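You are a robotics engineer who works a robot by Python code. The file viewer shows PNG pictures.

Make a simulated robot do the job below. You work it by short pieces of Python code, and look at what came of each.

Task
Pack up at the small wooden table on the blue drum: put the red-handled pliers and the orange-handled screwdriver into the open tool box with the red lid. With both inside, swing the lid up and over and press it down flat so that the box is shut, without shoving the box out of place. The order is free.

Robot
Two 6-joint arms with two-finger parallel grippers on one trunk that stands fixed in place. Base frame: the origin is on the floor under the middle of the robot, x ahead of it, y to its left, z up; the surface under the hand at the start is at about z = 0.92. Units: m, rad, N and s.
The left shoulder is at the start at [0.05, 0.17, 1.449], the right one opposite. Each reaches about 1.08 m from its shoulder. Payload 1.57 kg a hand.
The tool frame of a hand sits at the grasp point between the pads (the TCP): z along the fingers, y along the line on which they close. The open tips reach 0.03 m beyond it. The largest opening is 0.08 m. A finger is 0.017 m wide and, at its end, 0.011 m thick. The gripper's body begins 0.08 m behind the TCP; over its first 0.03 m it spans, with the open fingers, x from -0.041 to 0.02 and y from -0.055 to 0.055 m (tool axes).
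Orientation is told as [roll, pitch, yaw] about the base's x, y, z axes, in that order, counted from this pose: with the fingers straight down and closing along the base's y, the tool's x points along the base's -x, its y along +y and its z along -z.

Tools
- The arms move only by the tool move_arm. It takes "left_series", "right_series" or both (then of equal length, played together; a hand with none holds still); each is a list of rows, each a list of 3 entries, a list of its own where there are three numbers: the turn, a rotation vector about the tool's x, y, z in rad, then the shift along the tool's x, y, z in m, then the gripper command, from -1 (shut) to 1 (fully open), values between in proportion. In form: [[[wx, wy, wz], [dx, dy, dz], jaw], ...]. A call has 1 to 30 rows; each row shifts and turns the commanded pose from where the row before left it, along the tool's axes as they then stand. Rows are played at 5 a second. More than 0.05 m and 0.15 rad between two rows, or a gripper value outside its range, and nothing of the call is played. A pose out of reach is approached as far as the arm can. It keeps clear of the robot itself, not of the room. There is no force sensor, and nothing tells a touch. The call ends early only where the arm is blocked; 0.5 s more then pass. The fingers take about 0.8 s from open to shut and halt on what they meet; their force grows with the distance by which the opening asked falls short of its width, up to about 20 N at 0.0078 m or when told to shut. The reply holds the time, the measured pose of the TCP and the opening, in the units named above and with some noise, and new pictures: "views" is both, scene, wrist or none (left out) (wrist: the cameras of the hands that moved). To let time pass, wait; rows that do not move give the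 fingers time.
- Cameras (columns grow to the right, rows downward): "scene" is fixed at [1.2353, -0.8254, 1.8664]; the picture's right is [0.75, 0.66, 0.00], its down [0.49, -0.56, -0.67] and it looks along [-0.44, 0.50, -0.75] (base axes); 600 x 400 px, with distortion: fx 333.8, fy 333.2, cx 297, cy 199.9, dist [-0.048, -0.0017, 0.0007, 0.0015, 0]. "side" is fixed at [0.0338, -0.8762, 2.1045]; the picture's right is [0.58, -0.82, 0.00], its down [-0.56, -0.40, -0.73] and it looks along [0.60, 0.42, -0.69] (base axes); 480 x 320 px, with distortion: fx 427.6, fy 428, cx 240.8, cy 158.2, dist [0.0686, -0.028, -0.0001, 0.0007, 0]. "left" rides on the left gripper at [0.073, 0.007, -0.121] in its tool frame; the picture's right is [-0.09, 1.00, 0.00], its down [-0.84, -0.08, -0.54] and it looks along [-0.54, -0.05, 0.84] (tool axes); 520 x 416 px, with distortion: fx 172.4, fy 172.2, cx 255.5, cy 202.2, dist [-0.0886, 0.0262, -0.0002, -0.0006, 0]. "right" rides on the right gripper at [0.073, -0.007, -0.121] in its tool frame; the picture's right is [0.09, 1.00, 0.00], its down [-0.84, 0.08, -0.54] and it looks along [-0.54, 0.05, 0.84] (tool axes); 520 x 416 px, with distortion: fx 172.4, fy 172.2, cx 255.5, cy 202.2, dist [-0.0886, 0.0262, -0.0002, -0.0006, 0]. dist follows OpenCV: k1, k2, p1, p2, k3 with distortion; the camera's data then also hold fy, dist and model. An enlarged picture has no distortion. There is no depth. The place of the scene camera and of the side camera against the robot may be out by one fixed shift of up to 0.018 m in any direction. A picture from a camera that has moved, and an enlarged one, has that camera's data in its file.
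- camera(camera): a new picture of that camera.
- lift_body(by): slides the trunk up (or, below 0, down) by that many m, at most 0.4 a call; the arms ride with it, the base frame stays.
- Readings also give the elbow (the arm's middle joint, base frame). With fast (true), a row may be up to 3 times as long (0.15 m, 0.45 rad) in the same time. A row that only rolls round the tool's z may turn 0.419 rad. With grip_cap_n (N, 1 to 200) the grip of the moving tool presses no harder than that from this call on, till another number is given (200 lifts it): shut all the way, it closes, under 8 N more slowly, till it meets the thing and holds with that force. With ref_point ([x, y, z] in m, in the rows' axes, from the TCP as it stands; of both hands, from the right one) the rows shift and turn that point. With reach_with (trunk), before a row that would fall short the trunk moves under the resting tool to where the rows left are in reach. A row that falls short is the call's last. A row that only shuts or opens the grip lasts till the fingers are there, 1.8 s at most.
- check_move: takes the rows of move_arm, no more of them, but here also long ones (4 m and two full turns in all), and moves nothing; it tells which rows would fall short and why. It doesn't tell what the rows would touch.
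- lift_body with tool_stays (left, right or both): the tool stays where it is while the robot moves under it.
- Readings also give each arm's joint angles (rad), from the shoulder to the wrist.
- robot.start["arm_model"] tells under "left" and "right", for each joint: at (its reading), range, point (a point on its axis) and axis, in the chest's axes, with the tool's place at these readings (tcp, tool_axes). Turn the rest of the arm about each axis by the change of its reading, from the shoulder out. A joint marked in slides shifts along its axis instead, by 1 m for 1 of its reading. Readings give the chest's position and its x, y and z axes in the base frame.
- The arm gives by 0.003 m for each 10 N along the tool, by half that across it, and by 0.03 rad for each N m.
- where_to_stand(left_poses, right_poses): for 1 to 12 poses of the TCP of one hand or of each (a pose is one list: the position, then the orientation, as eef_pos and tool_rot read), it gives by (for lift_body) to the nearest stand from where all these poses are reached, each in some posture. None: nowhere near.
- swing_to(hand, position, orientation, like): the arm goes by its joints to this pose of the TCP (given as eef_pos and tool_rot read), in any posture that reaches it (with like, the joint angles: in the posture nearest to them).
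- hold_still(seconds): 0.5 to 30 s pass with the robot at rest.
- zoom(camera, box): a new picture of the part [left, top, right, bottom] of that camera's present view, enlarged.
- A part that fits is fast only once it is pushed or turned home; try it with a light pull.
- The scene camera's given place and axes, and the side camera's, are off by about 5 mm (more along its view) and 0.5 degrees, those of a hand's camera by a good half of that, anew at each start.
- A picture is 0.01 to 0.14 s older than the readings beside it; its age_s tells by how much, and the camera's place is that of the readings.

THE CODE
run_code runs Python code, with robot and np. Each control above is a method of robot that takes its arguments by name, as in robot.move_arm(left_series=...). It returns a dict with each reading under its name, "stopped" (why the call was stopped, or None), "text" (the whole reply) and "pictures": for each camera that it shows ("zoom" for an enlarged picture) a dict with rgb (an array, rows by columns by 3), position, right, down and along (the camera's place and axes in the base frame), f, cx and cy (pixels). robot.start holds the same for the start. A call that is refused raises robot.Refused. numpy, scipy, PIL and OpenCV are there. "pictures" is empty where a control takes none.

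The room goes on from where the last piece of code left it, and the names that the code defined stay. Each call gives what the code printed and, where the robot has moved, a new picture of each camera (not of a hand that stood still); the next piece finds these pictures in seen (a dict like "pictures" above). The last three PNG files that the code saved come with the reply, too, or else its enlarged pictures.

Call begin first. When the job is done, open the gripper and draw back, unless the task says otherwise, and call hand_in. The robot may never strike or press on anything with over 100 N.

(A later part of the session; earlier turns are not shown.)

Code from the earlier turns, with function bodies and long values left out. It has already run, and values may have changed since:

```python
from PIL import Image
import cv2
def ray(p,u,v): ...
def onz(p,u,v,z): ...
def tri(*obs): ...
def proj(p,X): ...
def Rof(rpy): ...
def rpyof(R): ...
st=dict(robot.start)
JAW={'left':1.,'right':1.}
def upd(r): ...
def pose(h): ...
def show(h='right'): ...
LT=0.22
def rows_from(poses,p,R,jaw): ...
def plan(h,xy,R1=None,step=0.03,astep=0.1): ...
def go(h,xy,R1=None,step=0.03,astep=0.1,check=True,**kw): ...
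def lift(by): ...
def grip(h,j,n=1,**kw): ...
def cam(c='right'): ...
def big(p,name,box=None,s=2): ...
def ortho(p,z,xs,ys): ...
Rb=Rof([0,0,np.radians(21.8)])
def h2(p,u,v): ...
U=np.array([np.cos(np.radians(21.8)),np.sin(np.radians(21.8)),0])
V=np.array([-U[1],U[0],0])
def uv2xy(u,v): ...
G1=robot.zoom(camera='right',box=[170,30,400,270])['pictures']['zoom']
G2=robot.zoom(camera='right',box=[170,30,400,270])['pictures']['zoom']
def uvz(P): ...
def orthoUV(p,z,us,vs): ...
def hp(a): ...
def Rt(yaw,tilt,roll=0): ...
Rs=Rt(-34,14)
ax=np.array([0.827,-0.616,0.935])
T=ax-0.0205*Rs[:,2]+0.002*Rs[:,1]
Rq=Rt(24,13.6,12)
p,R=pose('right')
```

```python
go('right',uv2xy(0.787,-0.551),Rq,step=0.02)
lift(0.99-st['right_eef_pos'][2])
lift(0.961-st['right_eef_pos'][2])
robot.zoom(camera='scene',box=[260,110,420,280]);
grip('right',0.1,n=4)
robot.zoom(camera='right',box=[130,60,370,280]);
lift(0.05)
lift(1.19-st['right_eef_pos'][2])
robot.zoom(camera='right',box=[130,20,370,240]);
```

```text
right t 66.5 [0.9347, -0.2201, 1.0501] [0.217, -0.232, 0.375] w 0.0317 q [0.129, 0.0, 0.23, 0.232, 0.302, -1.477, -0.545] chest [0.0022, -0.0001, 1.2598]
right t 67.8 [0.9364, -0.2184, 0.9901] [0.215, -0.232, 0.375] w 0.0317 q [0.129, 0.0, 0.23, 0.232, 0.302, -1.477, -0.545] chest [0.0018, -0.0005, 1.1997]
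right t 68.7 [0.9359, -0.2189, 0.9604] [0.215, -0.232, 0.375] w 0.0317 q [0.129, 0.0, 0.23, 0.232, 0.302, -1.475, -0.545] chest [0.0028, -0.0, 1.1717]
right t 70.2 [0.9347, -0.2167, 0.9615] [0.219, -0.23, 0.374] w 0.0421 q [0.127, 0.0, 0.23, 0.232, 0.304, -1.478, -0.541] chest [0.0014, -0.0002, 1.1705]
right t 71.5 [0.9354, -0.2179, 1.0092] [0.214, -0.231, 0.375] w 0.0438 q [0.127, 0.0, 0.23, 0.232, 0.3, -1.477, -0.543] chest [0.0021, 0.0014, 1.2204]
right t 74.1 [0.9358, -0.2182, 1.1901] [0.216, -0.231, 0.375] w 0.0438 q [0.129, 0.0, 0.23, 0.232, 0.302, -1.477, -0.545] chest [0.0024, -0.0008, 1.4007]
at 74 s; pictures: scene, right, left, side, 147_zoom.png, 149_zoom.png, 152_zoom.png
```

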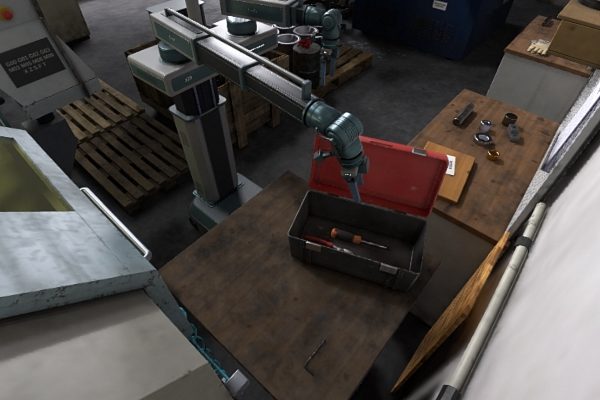

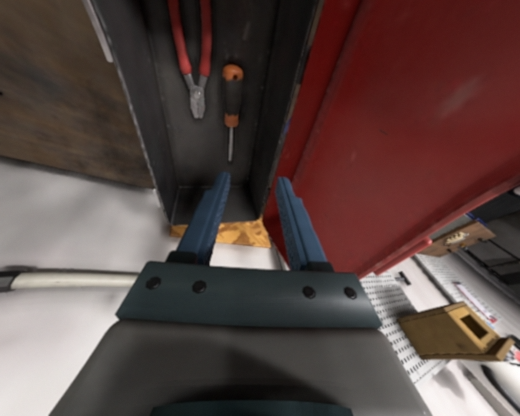

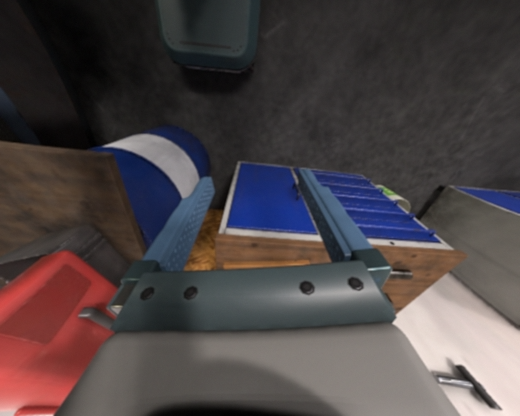

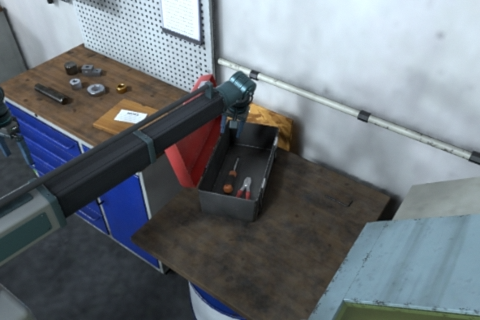

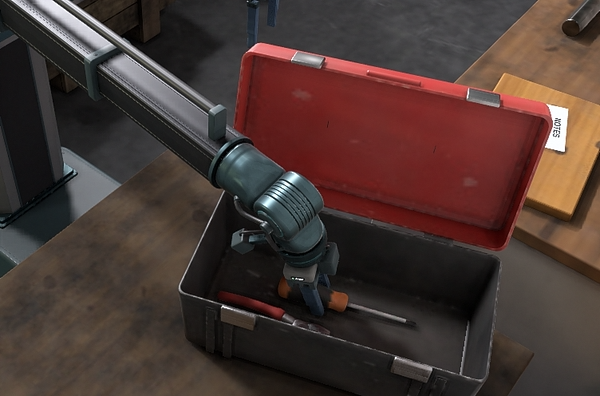

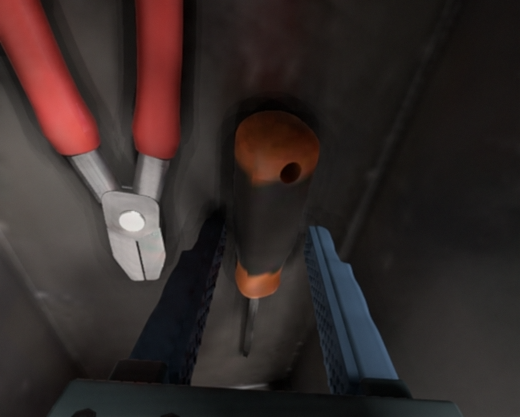

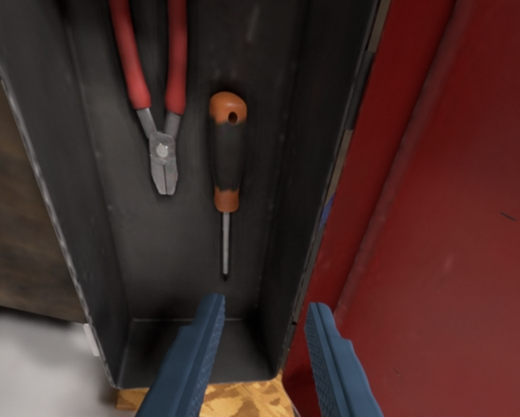

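```python
JAW['right']=1.
go('right',uv2xy(0.72,-0.62),Rb)
go('right',uv2xy(0.42,-0.58),Rb)
Zv=np.array([0,0,1.])
def Rl(phi):
    a=np.radians(phi);er=-V*np.cos(a)+Zv*np.sin(a);n=V*np.sin(a)+Zv*np.cos(a)
    return np.stack([-er,n,U],1)
print(np.linalg.det(Rl(100)))
go('right',uv2xy(0.56,-0.56),Rl(90))
```

```text
right t 75.4 [0.8988, -0.3087, 1.1793] [-0.003, -0.001, 0.377] w 0.0798 q [0.164, 0.0, 0.227, 0.23, -0.003, -1.566, -0.539] chest [0.0022, -0.001, 1.4007]
right t 78.0 [0.6051, -0.3829, 1.1808] [0.004, -0.002, 0.387] w 0.0798 q [0.37, 0.0, 0.096, 0.098, 0.005, -1.571, -0.756] chest [0.0015, -0.0002, 1.4006]
1.0
right t 81.6 [0.7293, -0.3139, 1.4005] [-0.811, -1.564, 1.185] w 0.0798 q [0.443, 0.0, 0.061, 0.063, 1.566, -0.82, -1.573] chest [0.0015, -0.0003, 1.4006]
at 82 s; pictures: scene, right, side
```

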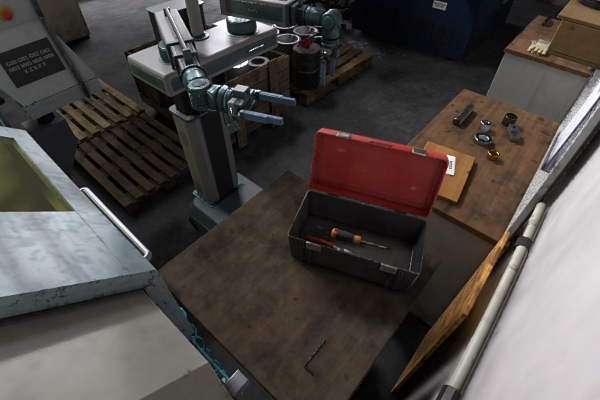

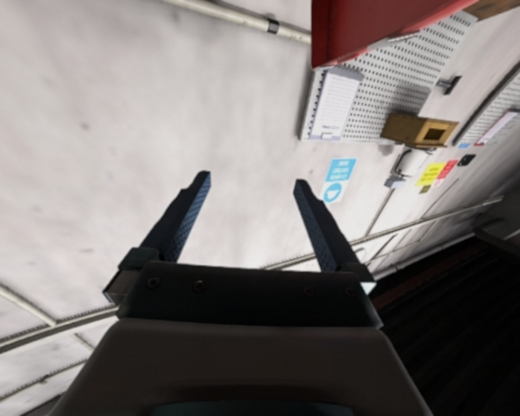

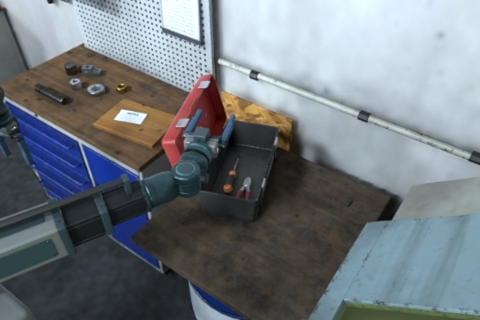

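```python
go('right',uv2xy(0.55,-0.43),Rl(105))
lift(1.29-st['right_eef_pos'][2])
J0=cam()
lift(1.205-st['right_eef_pos'][2])
robot.hold_still(seconds=0.5)
J1=cam();big(J1,'a.png');big(J0,'b.png')
K1=robot.zoom(camera='side',box=[120,70,300,220])['pictures']['zoom']
Image.fromarray(K1['rgb']).save('c.png')
```

```text
right t 83.6 [0.6688, -0.193, 1.4005] [-1.582, -1.307, 1.959] w 0.0798 q [0.25, 0.0, 0.012, 0.016, 1.576, -0.628, -1.838] chest [0.0013, 0.0, 1.4006]
right t 85.4 [0.6699, -0.1946, 1.2913] [-1.571, -1.31, 1.951] w 0.0798 q [0.25, 0.0, 0.012, 0.016, 1.573, -0.63, -1.831] chest [0.0002, 0.0005, 1.292]
right t 86.7 [0.669, -0.1945, 1.2033] [-1.575, -1.311, 1.954] w 0.0798 q [0.251, 0.0, 0.012, 0.014, 1.574, -0.63, -1.834] chest [0.0011, 0.0006, 1.2029]
at 87 s; pictures: scene, right, left, side, a.png, b.png, c.png
```

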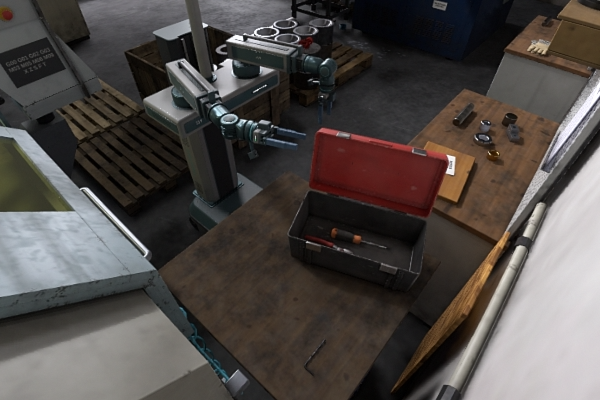

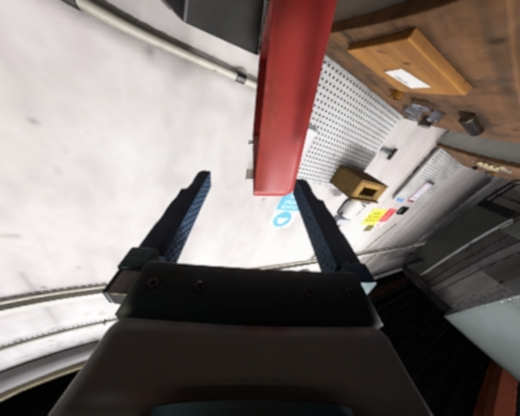

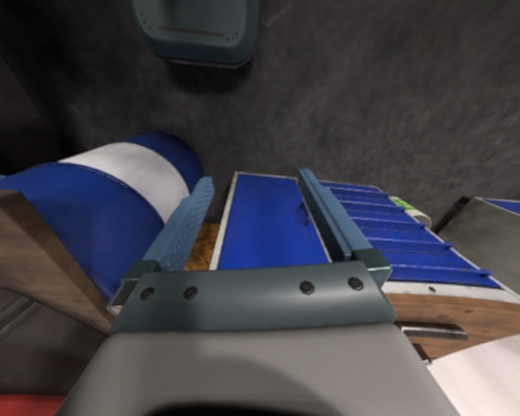

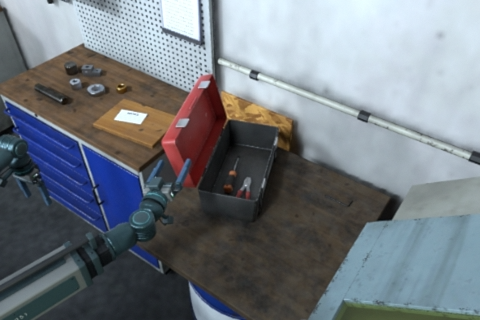

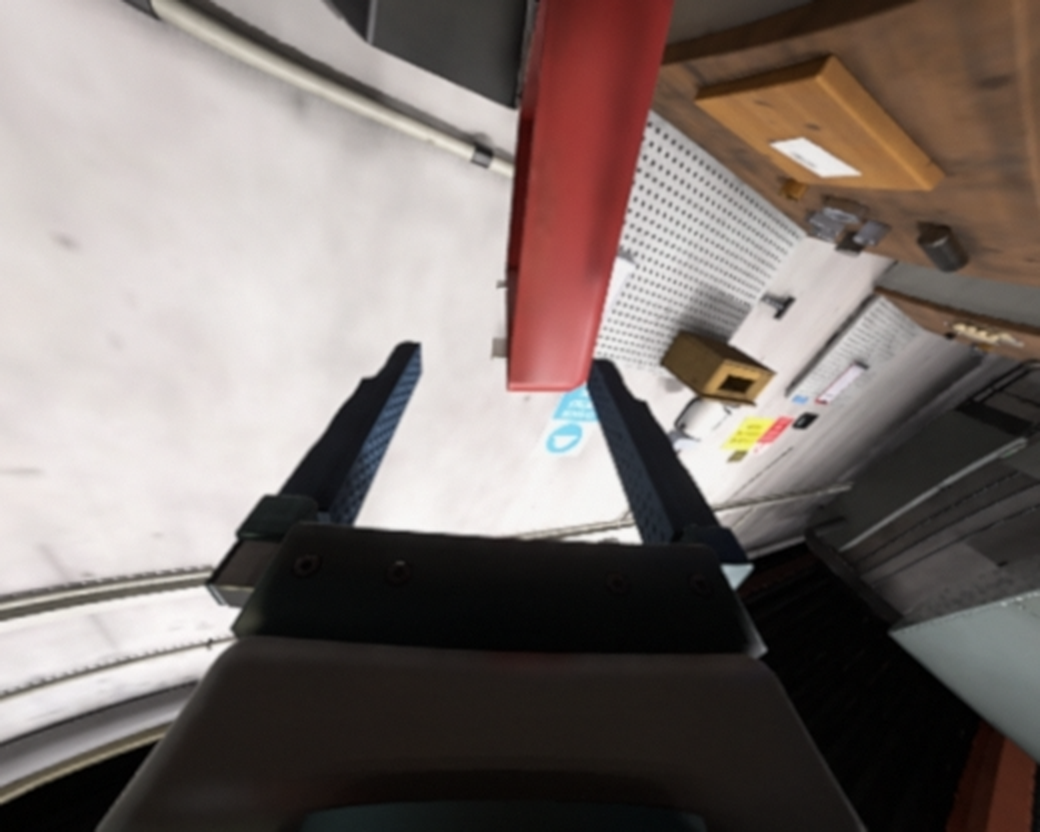

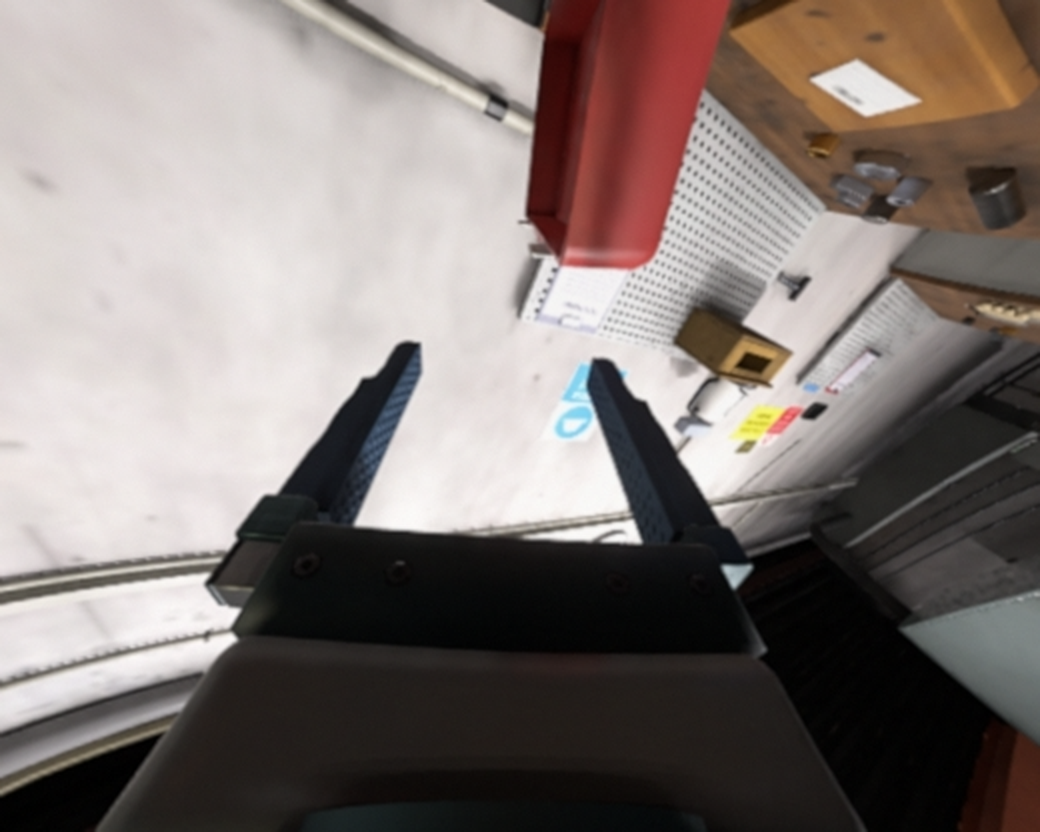

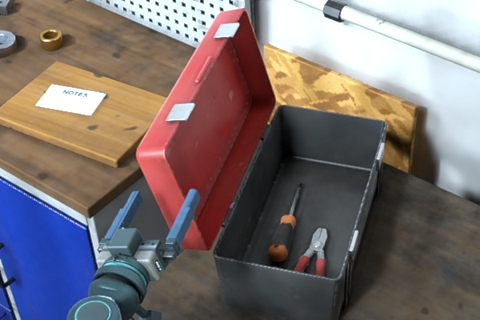

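```python
def onu(p,u,v,uu):
    o,d=ray(p,u,v);return uvz(o+d*(uu-o@U)/(d@U))
x=tri(h2(J1,507,389),h2(J0,560,265));print('rim top',uvz(x[0]),x[1])
x=tri(h2(J1,585,385),h2(J0,652,260));print('outer top',uvz(x[0]),x[1])
x=tri(h2(J1,492,348),h2(J0,530,251));print('latch tip',uvz(x[0]),x[1])
for uv in [(507,389),(518,280),(535,130),(548,5),(592,365),(617,250),(648,120),(674,5)]:
    print(uv,onu(*h2(J1,*uv),0.622))
print('box back top far',onu(*h2(J1,516,106),1.01))
# hinge from earlier views
Gx=seen
for uv in [(378,208),(385,190)]: print(uvz(onz(G1,*uv,1.045)))
for uv in [(467,312),(440,350)]: print(uvz(onz(G2,*uv,1.045)))
x=tri((G1,387,186),(G2,466,311));print(uvz(x[0]),x[1])
```

```text
rim top [ 0.6343 -0.4178  1.2487] [0.0011 0.0011]
outer top [ 0.6335 -0.3699  1.2272] [0.0008 0.0008]
latch tip [ 0.7126 -0.4294  1.2571] [0.0016 0.0016]
(507, 389) [ 0.622  -0.4212  1.2418]
(518, 280) [ 0.622  -0.4385  1.1759]
(535, 130) [ 0.622  -0.4548  1.1107]
(548, 5) [ 0.622  -0.465   1.0718]
(592, 365) [ 0.622  -0.378   1.2077]
(617, 250) [ 0.622  -0.3958  1.1434]
(648, 120) [ 0.622  -0.4091  1.0891]
(674, 5) [ 0.622  -0.4185  1.0548]
box back top far [ 1.01   -0.4855  1.0411]
[ 0.7063 -0.4731  1.045 ]
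[ 0.6927 -0.4734  1.045 ]
[ 0.7311 -0.4742  1.045 ]
[ 0.7572 -0.4739  1.045 ]
[ 0.6951 -0.5127  1.0891] [0.0157 0.0157]
at 87 s; pictures: none, as the robot has not moved
```

```python
Hv,Hz=-0.474,1.043
def lidpose(phi,u=0.64,rho=0.168,nn=0.026):
    a=np.radians(phi)
    return u*U+(Hv-rho*np.cos(a)+nn*np.sin(a))*V+(Hz+rho*np.sin(a)+nn*np.cos(a))*Zv
T=lidpose(104.4,0.565);print(T,uvz(T))
go('right',T[:2],Rl(104.4),step=0.015)
go('right',lidpose(104.4,0.64)[:2],Rl(104.4),step=0.012)
print(uvz(pose('right')[0]))
robot.zoom(camera='right',box=[150,40,370,280]);
robot.zoom(camera='side',box=[120,70,300,220]);
robot.zoom(camera='scene',box=[250,100,410,230]);
```

```text
[ 0.6758 -0.1681  1.1993] [ 0.565  -0.407   1.1993]
right t 88.0 [0.676, -0.1674, 1.2038] [-1.56, -1.32, 1.939] w 0.0798 q [0.187, 0.0, 0.014, 0.016, 1.567, -0.565, -1.819] chest [0.0017, 0.001, 1.2047]
right t 89.9 [0.7457, -0.1411, 1.2045] [-1.577, -1.322, 1.964] w 0.0798 q [0.11, 0.0, 0.045, 0.049, 1.576, -0.497, -1.826] chest [0.0018, 0.0008, 1.2047]
[ 0.64   -0.4079  1.2045]
at 90 s; pictures: scene, right, side, 174_zoom.png, 175_zoom.png, 176_zoom.png
```

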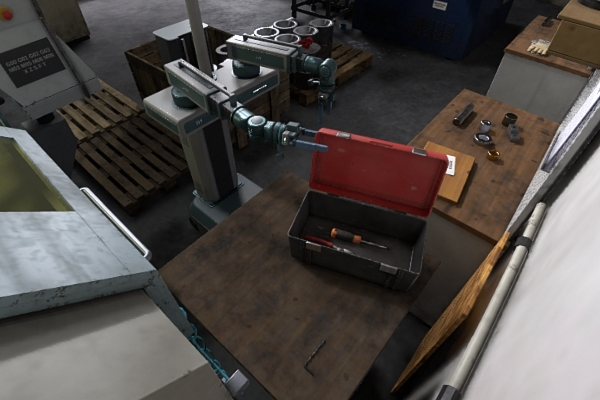

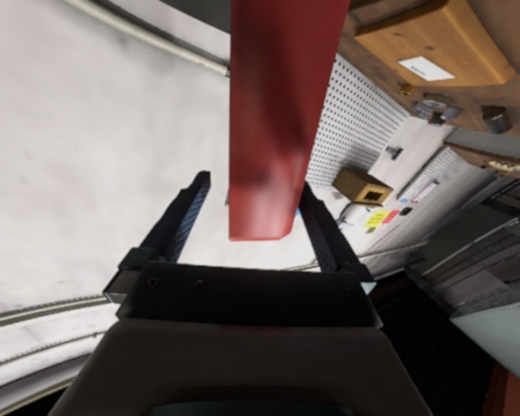

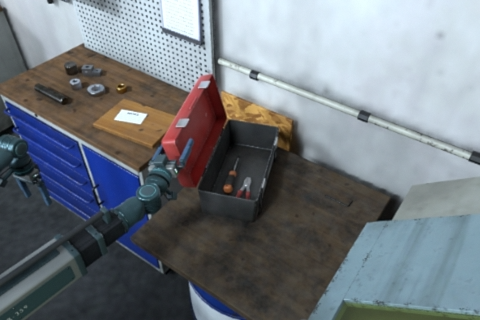

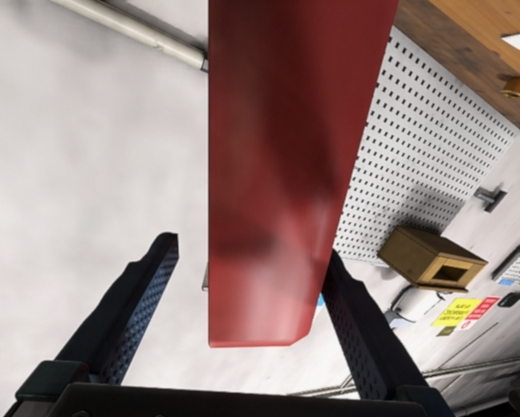

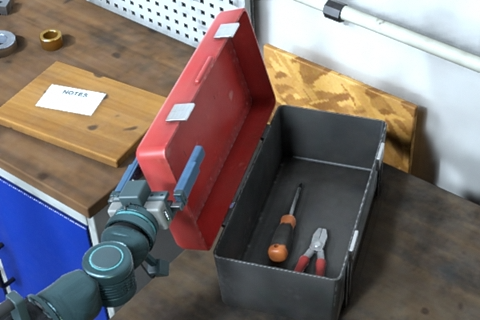

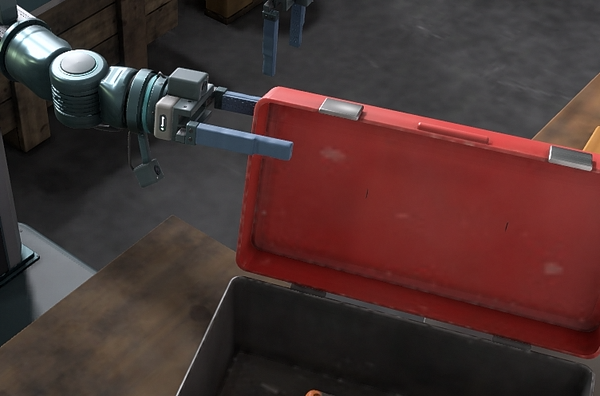

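```python
JAW['right']=0.72
import io,contextlib
def swing(phis,u=0.64):
    for ph in phis:
        T=lidpose(ph,u)
        with contextlib.redirect_stdout(io.StringIO()) as f:
            r=go('right',T[:2],Rl(ph),step=0.008,astep=0.05)
            dz=T[2]-st['right_eef_pos'][2]
            if r is not None and not r.get('stopped') and abs(dz)>0.003: r=lift(dz)
        print(ph,uvz(pose('right')[0])-uvz(T),st['right_grip_width'],st['right_joint angles'])
        if r is None or r.get('stopped'): print(f.getvalue());return False
    return True
swing([98,92,86,80,74,68])
robot.zoom(camera='side',box=[120,70,300,220]);
robot.zoom(camera='scene',box=[260,110,470,310]);
```

```text
98 [ 0.0005  0.0011 -0.001 ] 0.0696 [0.136, 0.0, 0.049, 0.052, 1.573, -0.515, -1.716]
92 [ 0.0001 -0.0012 -0.0001] 0.0691 [0.168, 0.0, 0.054, 0.056, 1.571, -0.543, -1.607]
86 [-0.0001 -0.0001 -0.0027] 0.069 [0.195, 0.0, 0.059, 0.061, 1.573, -0.578, -1.504]
80 [-0.0004 -0.0005  0.0005] 0.0689 [0.223, 0.0, 0.065, 0.066, 1.574, -0.606, -1.403]
74 [-0.0002  0.0014  0.0005] 0.0688 [0.25, 0.0, 0.068, 0.07, 1.576, -0.63, -1.293]
68 [ 0.001  -0.0006  0.003 ] 0.0688 [0.278, 0.0, 0.075, 0.077, 1.569, -0.658, -1.183]
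at 97 s; pictures: scene, right, left, side, 192_zoom.png, 193_zoom.png
```

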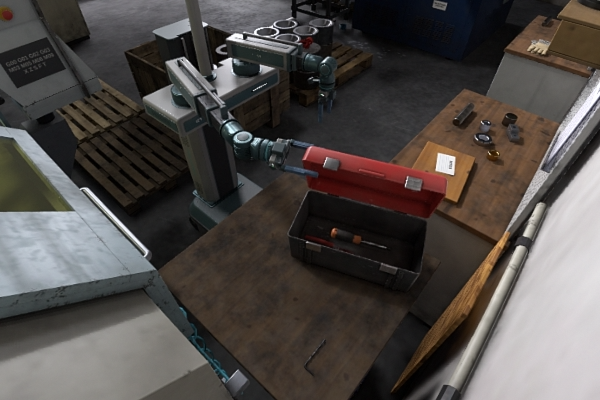

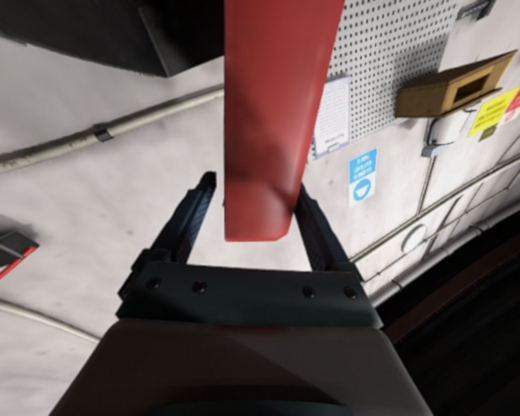

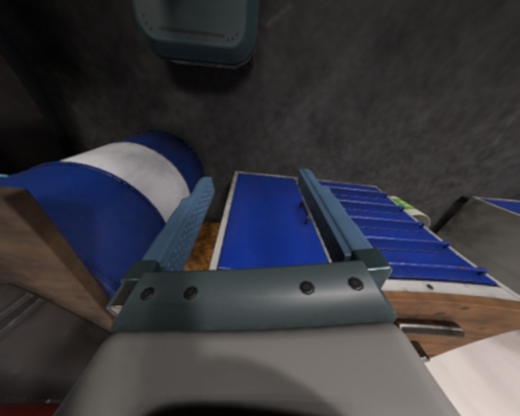

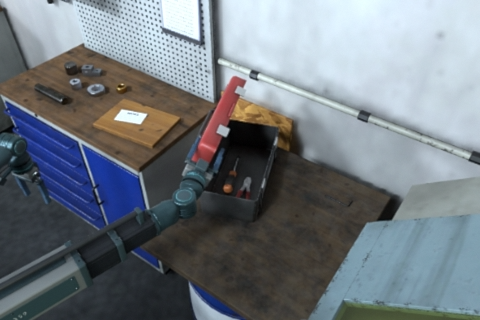

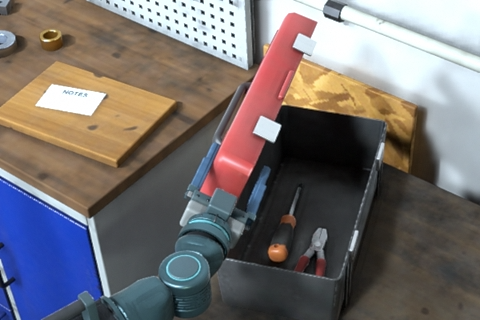

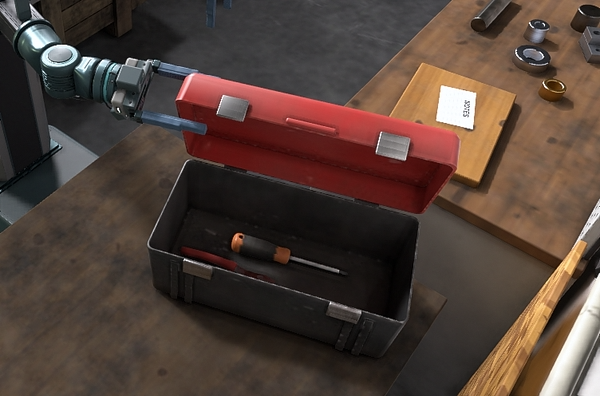

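```python
swing([62,56,50,44,38,32,26,20])
robot.zoom(camera='side',box=[150,90,330,240]);
robot.zoom(camera='scene',box=[260,110,470,310]);
```

```text
62 [ 0.0005  0.0005 -0.0011] 0.0689 [0.3, 0.0, 0.08, 0.082, 1.574, -0.681, -1.086]
56 [0.0002 0.0007 0.0009] 0.0691 [0.325, 0.0, 0.084, 0.087, 1.573, -0.705, -0.979]
50 [-0.0002 -0.0003  0.0006] 0.0692 [0.344, 0.0, 0.089, 0.091, 1.573, -0.717, -0.88]
44 [-0.0014 -0.0013  0.0003] 0.0695 [0.365, 0.0, 0.094, 0.096, 1.578, -0.752, -0.773]
38 [0.0011 0.0001 0.0011] 0.0696 [0.377, 0.0, 0.099, 0.101, 1.571, -0.757, -0.661]
32 [-0.0001 -0.0004  0.0001] 0.0696 [0.393, 0.0, 0.103, 0.105, 1.571, -0.768, -0.564]
26 [ 0.0001  0.0008 -0.0016] 0.0696 [0.405, 0.0, 0.106, 0.108, 1.574, -0.784, -0.457]
20 [-0.001  -0.0005 -0.0002] 0.0697 [0.417, 0.0, 0.11, 0.112, 1.574, -0.799, -0.351]
at 111 s; pictures: scene, right, left, side, 219_zoom.png, 220_zoom.png
```

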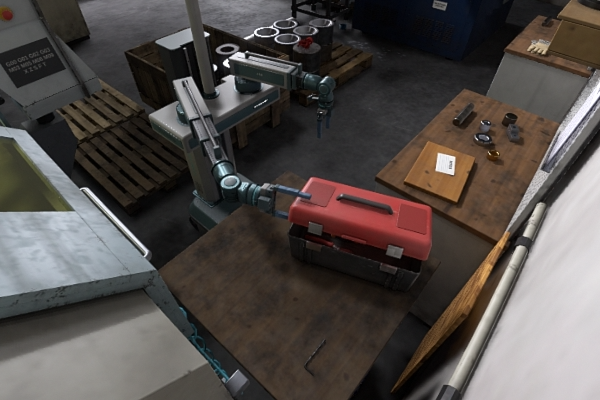

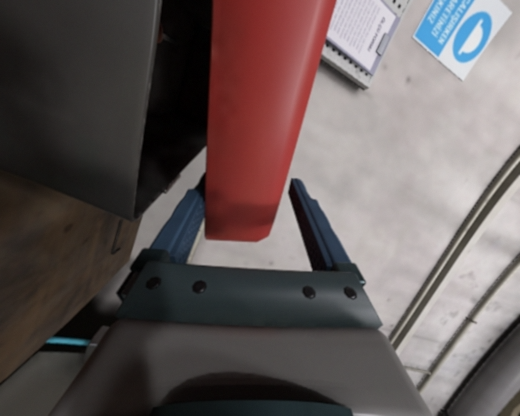

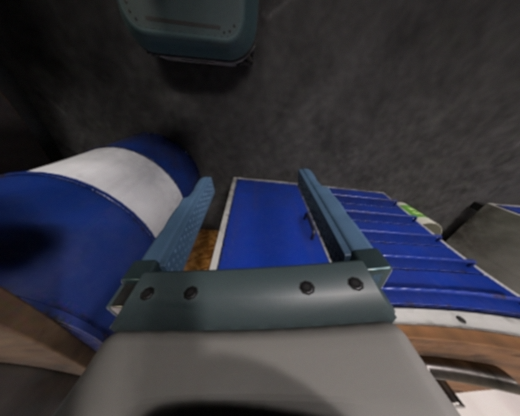

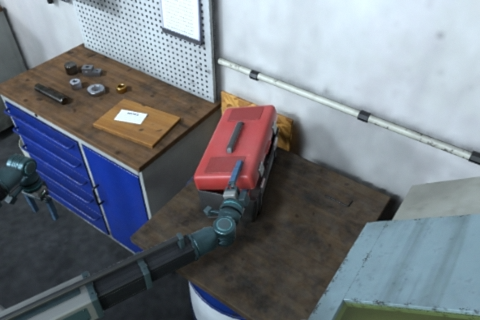

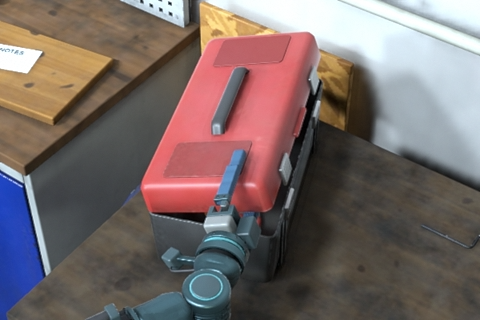

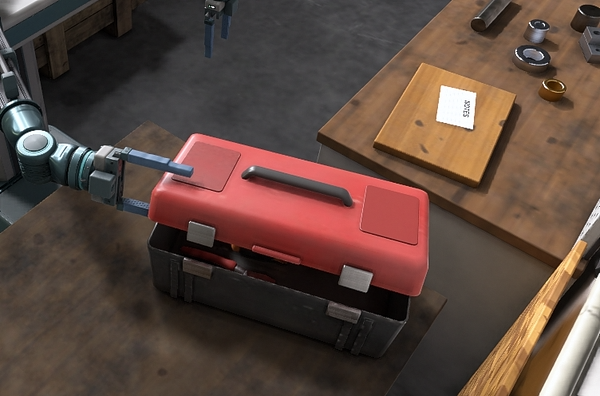

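```python
swing([20],u=0.61)
swing([15,12,9.5],u=0.61)
robot.zoom(camera='right',box=[100,60,360,280]);
robot.zoom(camera='scene',box=[260,190,350,270]);
```

```text
20 [ 0.0012  0.0021 -0.0005] 0.0696 [0.45, 0.0, 0.099, 0.101, 1.573, -0.831, -0.347]
15 [-0.0029 -0.0025 -0.0001] 0.0699 [0.464, 0.0, 0.103, 0.105, 1.569, -0.845, -0.267]
12 [ 0.0001  0.0019 -0.0002] 0.0696 [0.461, 0.0, 0.103, 0.106, 1.567, -0.84, -0.208]
9.5 [ 0.0007 -0.001   0.0002] 0.0696 [0.464, 0.0, 0.105, 0.106, 1.576, -0.845, -0.168]
at 117 s; pictures: scene, right, left, side, 233_zoom.png, 234_zoom.png
```

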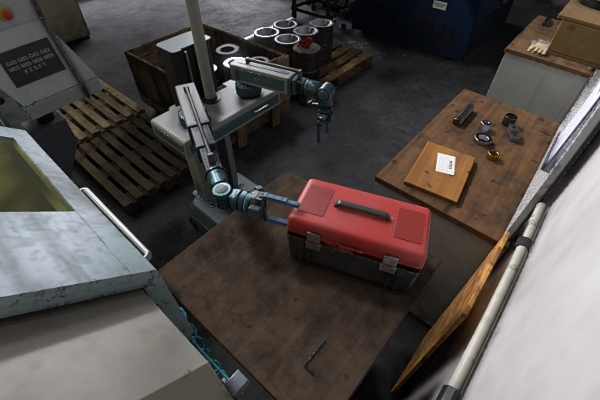

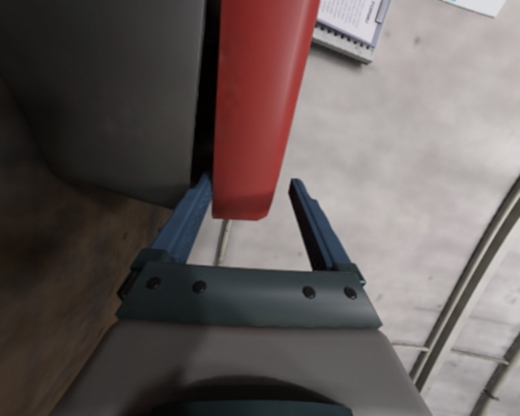

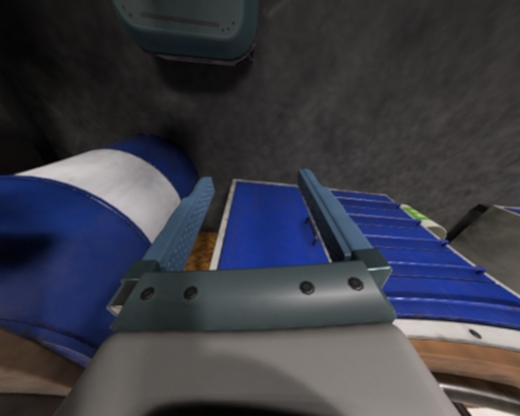

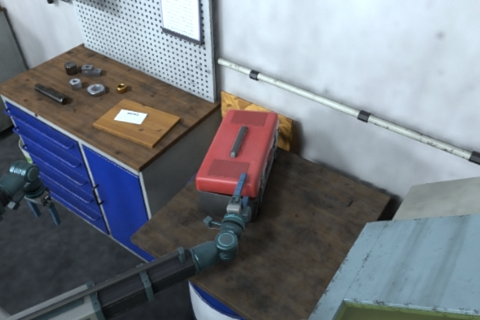

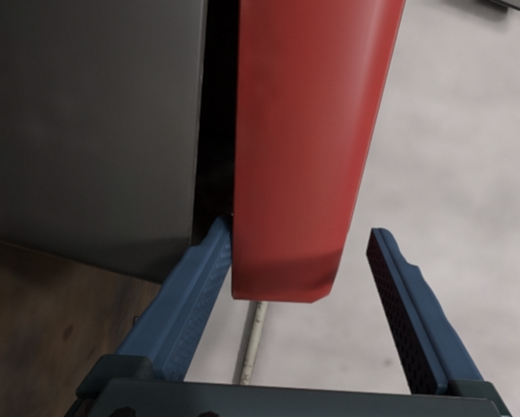

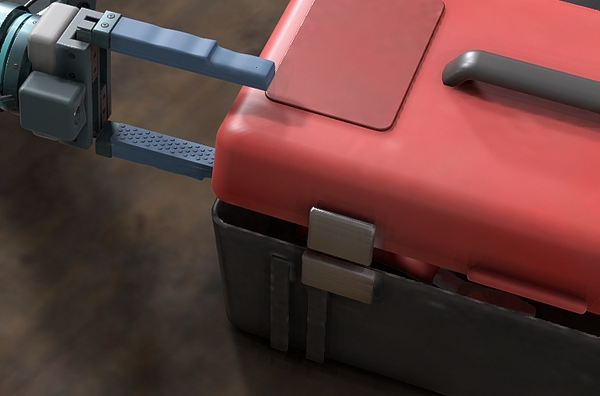

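```python
lift(-0.003)
go('right',lidpose(9.0,0.575)[:2],Rl(9.0),step=0.004)
go('right',lidpose(9.0,0.54)[:2],Rl(9.0),step=0.015)
robot.hold_still(seconds=0.5)
L1=robot.zoom(camera='right',box=[140,20,360,220])['pictures']['zoom']
L2=robot.zoom(camera='scene',box=[275,165,445,305])['pictures']['zoom']
L3=robot.zoom(camera='scene',box=[280,215,350,275])['pictures']['zoom']
```

```text
right t 117.9 [0.8035, -0.3636, 1.0932] [1.573, -0.162, -1.191] w 0.0696 q [0.466, 0.0, 0.105, 0.106, 1.574, -0.845, -0.168] chest [0.0014, 0.0002, 1.0948]
right t 120.2 [0.7701, -0.3767, 1.0936] [1.572, -0.161, -1.19] w 0.0689 q [0.511, 0.0, 0.094, 0.096, 1.574, -0.892, -0.162] chest [0.001, 0.0003, 1.0948]
right t 121.3 [0.7372, -0.39, 1.0928] [1.568, -0.151, -1.191] w 0.0689 q [0.559, 0.0, 0.084, 0.086, 1.569, -0.939, -0.15] chest [0.001, 0.0003, 1.0948]
at 122 s; pictures: scene, right, side, 242_zoom.png, 243_zoom.png, 244_zoom.png
```

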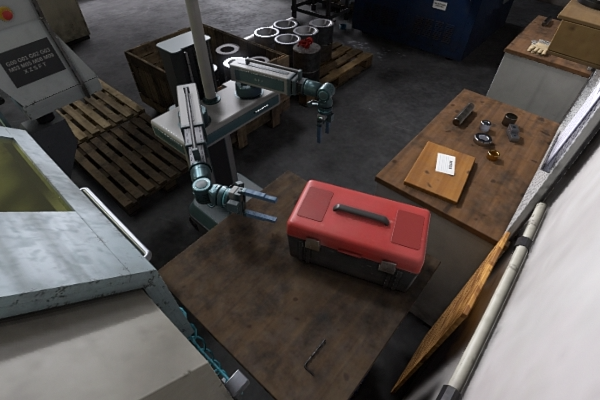

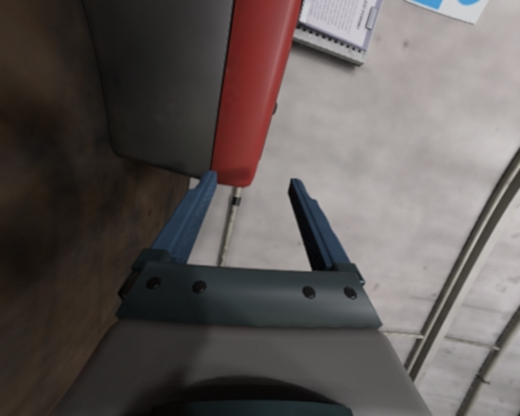

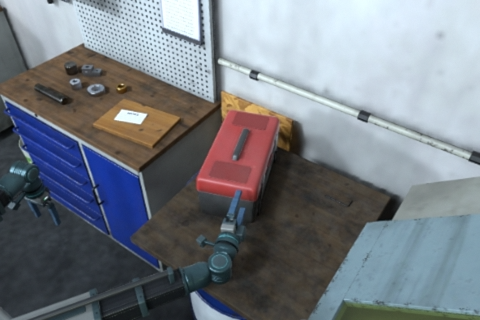

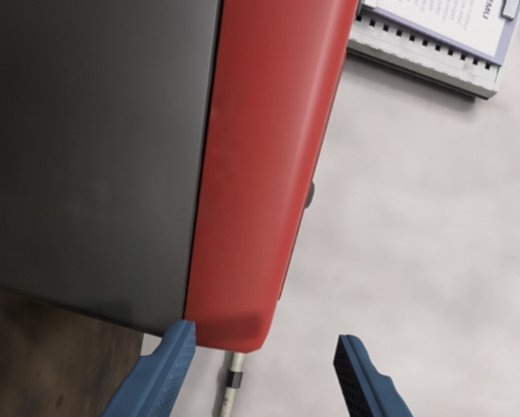

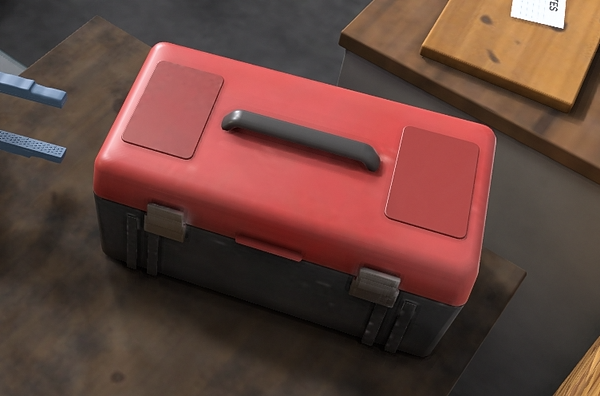

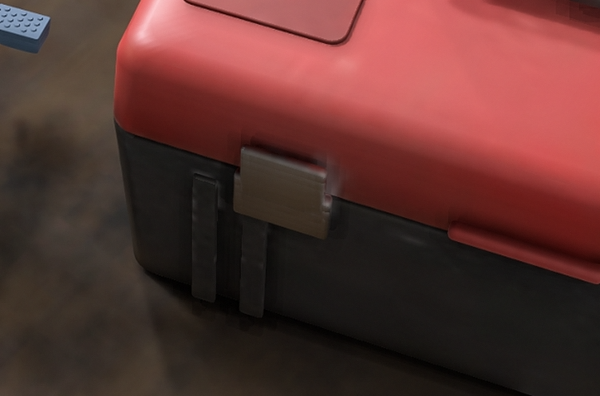

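```python
for uv in [(221,5),(205,140),(187,305),(355,5),(322,140),(278,290)]: print(uv,onu(L1,*uv,0.623))
lift(1.38-st['chest position'][2])
JAW['right']=-1.
Rpz=Rt(21.8,14)
go('right',uv2xy(0.56,-0.62),Rpz)
go('right',uv2xy(0.74,-0.60),Rpz)
robot.hold_still(seconds=0.5)
M1=cam()
go('right',uv2xy(0.765,-0.645),Rpz,step=0.02)
robot.hold_still(seconds=0.5)
M2=cam();big(M1,'a.png');big(M2,'b.png')
```

```text
(221, 5) [ 0.623  -0.5147  1.0431]
(205, 140) [ 0.623  -0.5622  1.0429]
(187, 305) [ 0.623  -0.6494  1.0435]
(355, 5) [ 0.623  -0.5011  1.0978]
(322, 140) [ 0.623  -0.5482  1.0992]
(278, 290) [ 0.623  -0.6262  1.097 ]
right t 125.6 [0.7375, -0.3902, 1.3784] [1.568, -0.151, -1.191] w 0.0689 q [0.559, 0.0, 0.084, 0.086, 1.567, -0.939, -0.15] chest [0.0011, -0.0001, 1.3802]
right t 129.8 [0.7517, -0.3686, 1.1651] [-0.006, -0.248, 0.379] w 0.0001 q [0.321, 0.0, 0.141, 0.143, 0.157, -1.379, -0.716] chest [0.0015, 0.0, 1.3802]
right t 131.6 [0.9118, -0.2812, 1.1643] [0.004, -0.239, 0.384] w 0.0001 q [0.159, 0.0, 0.209, 0.211, 0.127, -1.368, -0.557] chest [0.0018, 0.0008, 1.3801]
right t 133.1 [0.9472, -0.3143, 1.1657] [0.0, -0.248, 0.377] w 0.0001 q [0.192, 0.0, 0.229, 0.23, 0.136, -1.36, -0.583] chest [0.0019, 0.0007, 1.3801]
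at 134 s; pictures: scene, right, left, side, a.png, b.png
```

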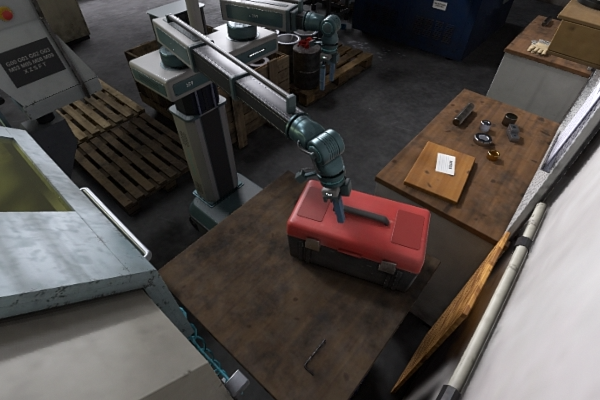

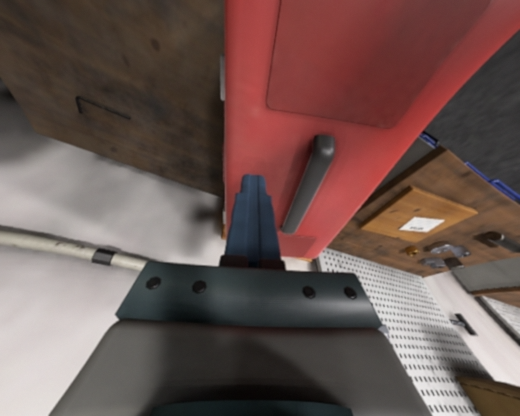

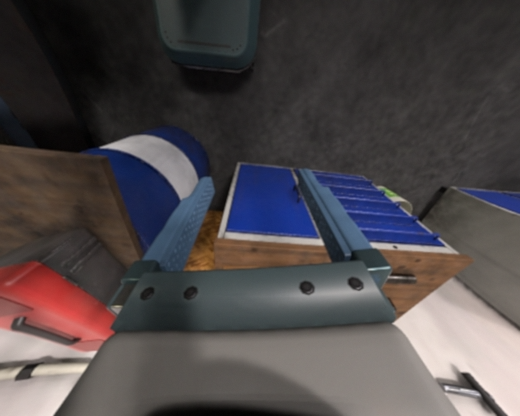

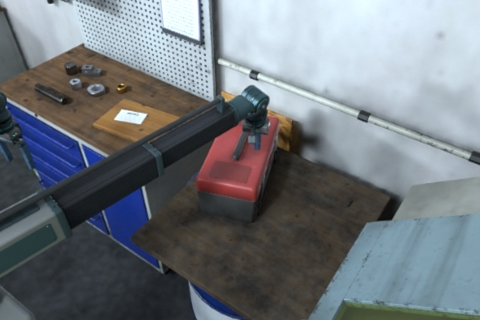

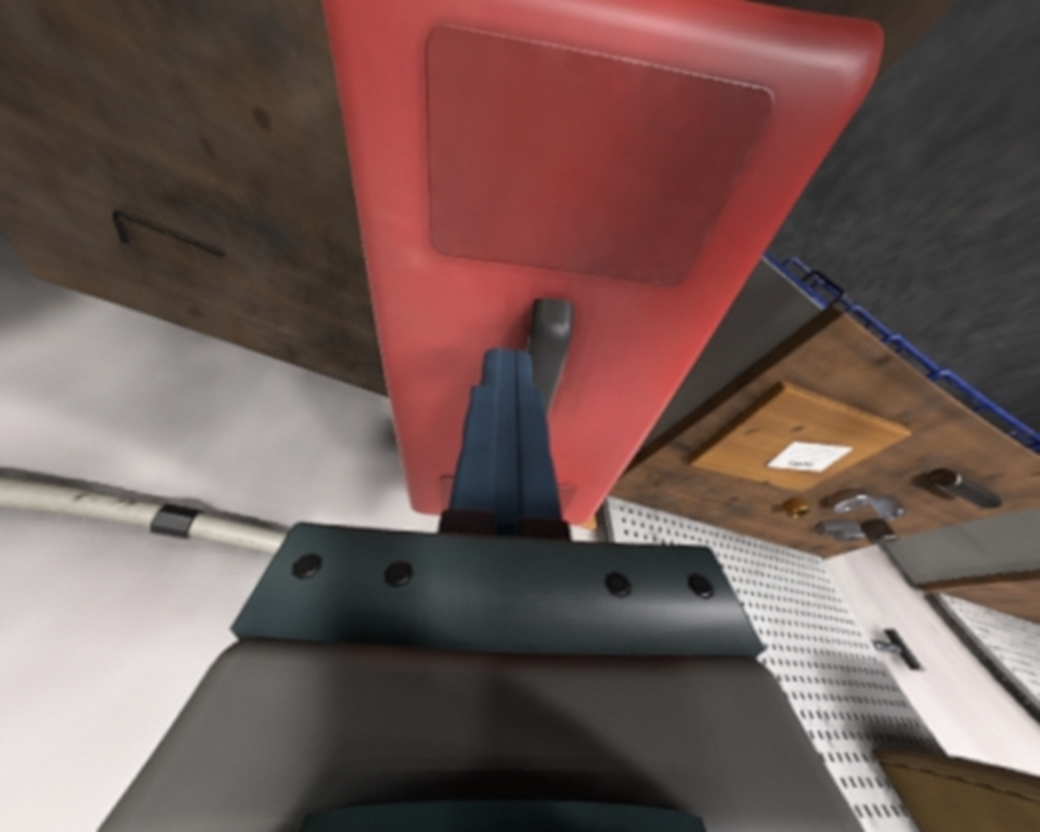

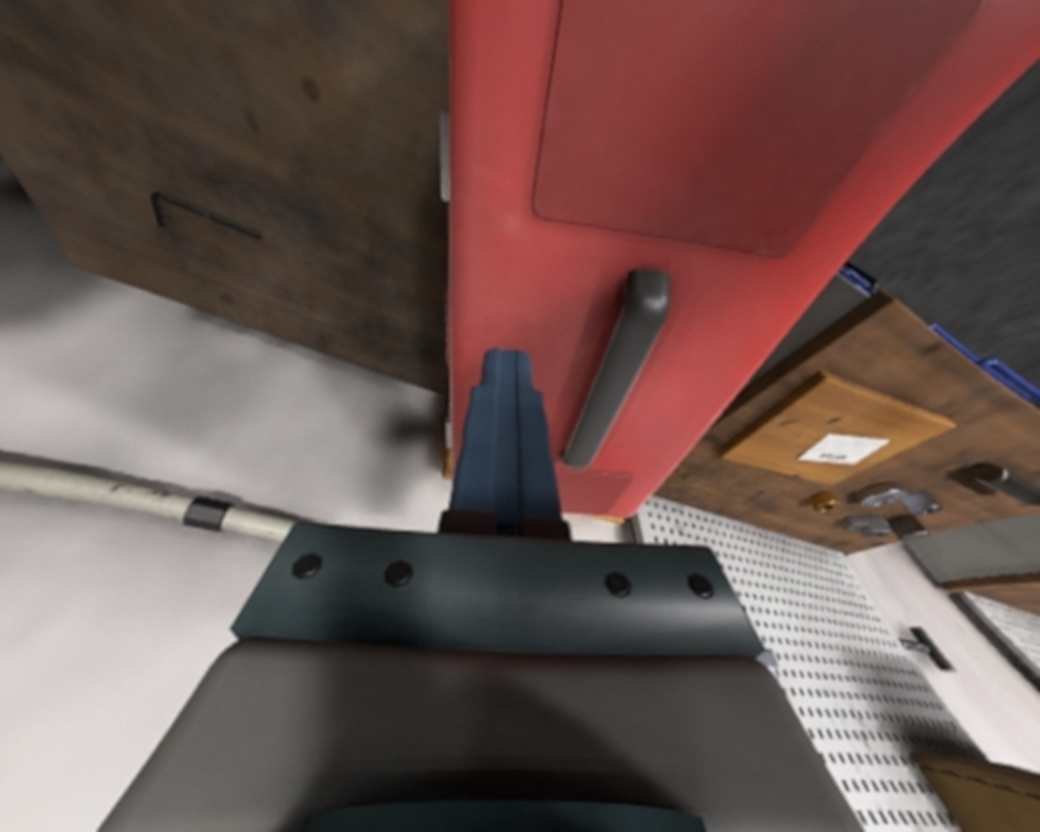

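```python
for a,b in [((434,250),(537,215)),((686,283),(786,253)),((553,299),(649,270))]:
    x=tri(h2(M1,*a),h2(M2,*b));print(uvz(x[0]),x[1])
lift(1.135-st['right_eef_pos'][2])
N0=robot.zoom(camera='right',box=[200,90,360,230])['pictures']['zoom']
robot.zoom(camera='scene',box=[300,190,380,270]);
```

```text
[ 0.7127 -0.6395  1.1045] [0.0006 0.0006]
[ 0.7207 -0.5067  1.09  ] [0.0003 0.0003]
[ 0.7353 -0.5786  1.0978] [0. 0.]
right t 134.6 [0.9456, -0.3146, 1.1337] [-0.002, -0.248, 0.377] w 0.0001 q [0.192, 0.0, 0.229, 0.23, 0.136, -1.358, -0.583] chest [0.0027, -0.0005, 1.349]
at 135 s; pictures: scene, right, left, side, 259_zoom.png, 260_zoom.png
```

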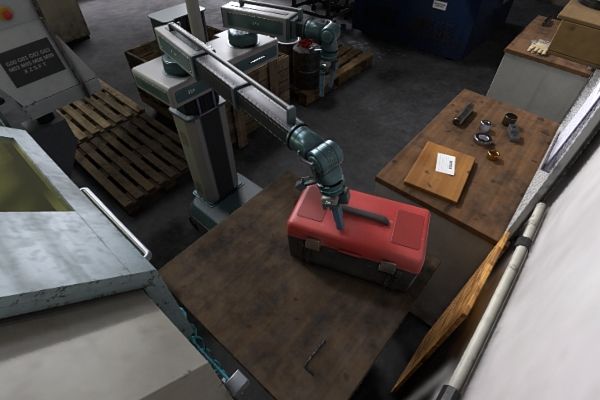

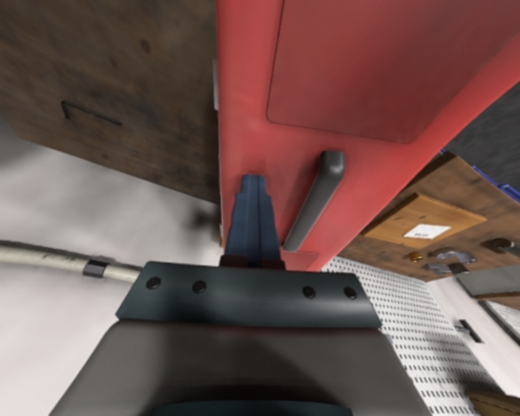

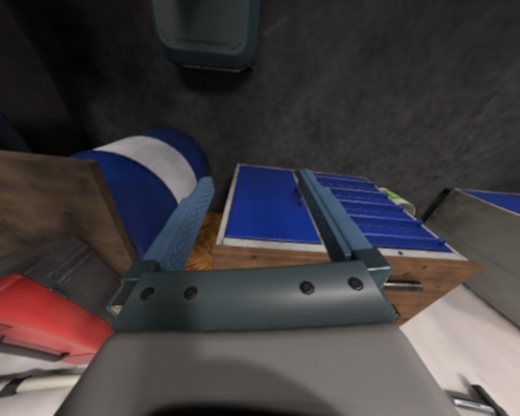

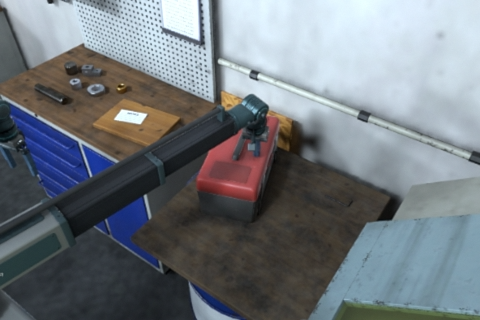

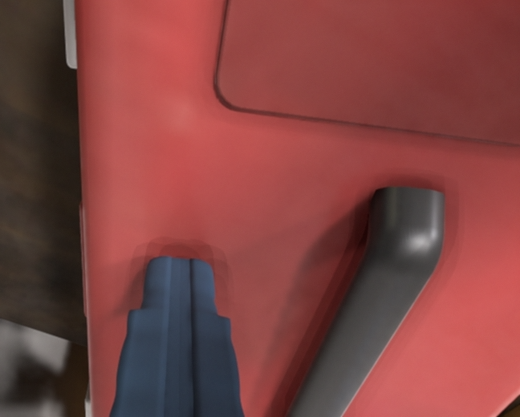

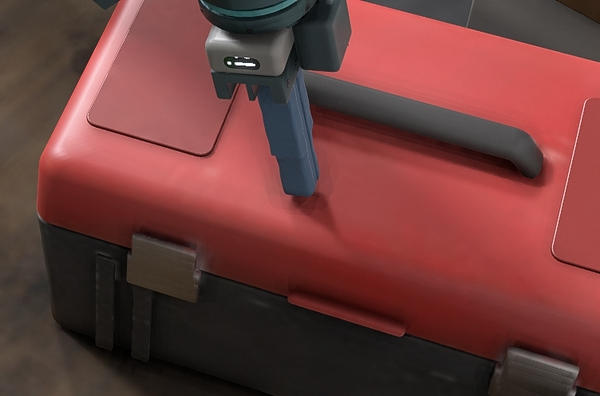

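```python
def avg(n=5):
    a=[]
    for i in range(n):
        r=upd(robot.hold_still(seconds=0.5));a.append([r['right_eef_pos'][2],r['chest position'][2],r['right_tool_rot'][1],r['right_joint angles'][5]])
    return np.mean(a,0)
def shift(a,b):
    g=lambda p:p['rgb'][150:300,340:480].astype(np.float32).mean(2)
    return np.round(cv2.phaseCorrelate(g(a),g(b))[0],1)
print(avg(2));tot=0
for i in range(4):
    r=upd(robot.lift_body(by=-0.003));tot+=0.003
    a=avg(2);N=robot.zoom(camera='right',box=[200,90,360,230])['pictures']['zoom']
    print(tot,a,a[1]-a[0],shift(N0,N),r['stopped'])
robot.zoom(camera='scene',box=[300,190,380,270]);
```

```text
[ 1.1343  1.349  -0.25   -1.358 ]
0.003 [ 1.1318  1.3468 -0.25   -1.358 ] 0.21500000000000008 [0.  0.1] None
0.006 [ 1.1295  1.3428 -0.257  -1.354 ] 0.21330000000000005 [0.  0.1] None
0.009000000000000001 [ 1.1294  1.3415 -0.2645 -1.346 ] 0.21214999999999984 [-0.1  0.2] None
STOPPED the arm was blocked; the commanded pose is now the measured one
0.012 [ 1.1303  1.3406 -0.272  -1.337 ] 0.21029999999999993 [-0.4  0.2] the arm was blocked; the commanded pose is now the measured one
at 142 s; pictures: scene, right, left, side, 275_zoom.png, 279_zoom.png, 280_zoom.png
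```

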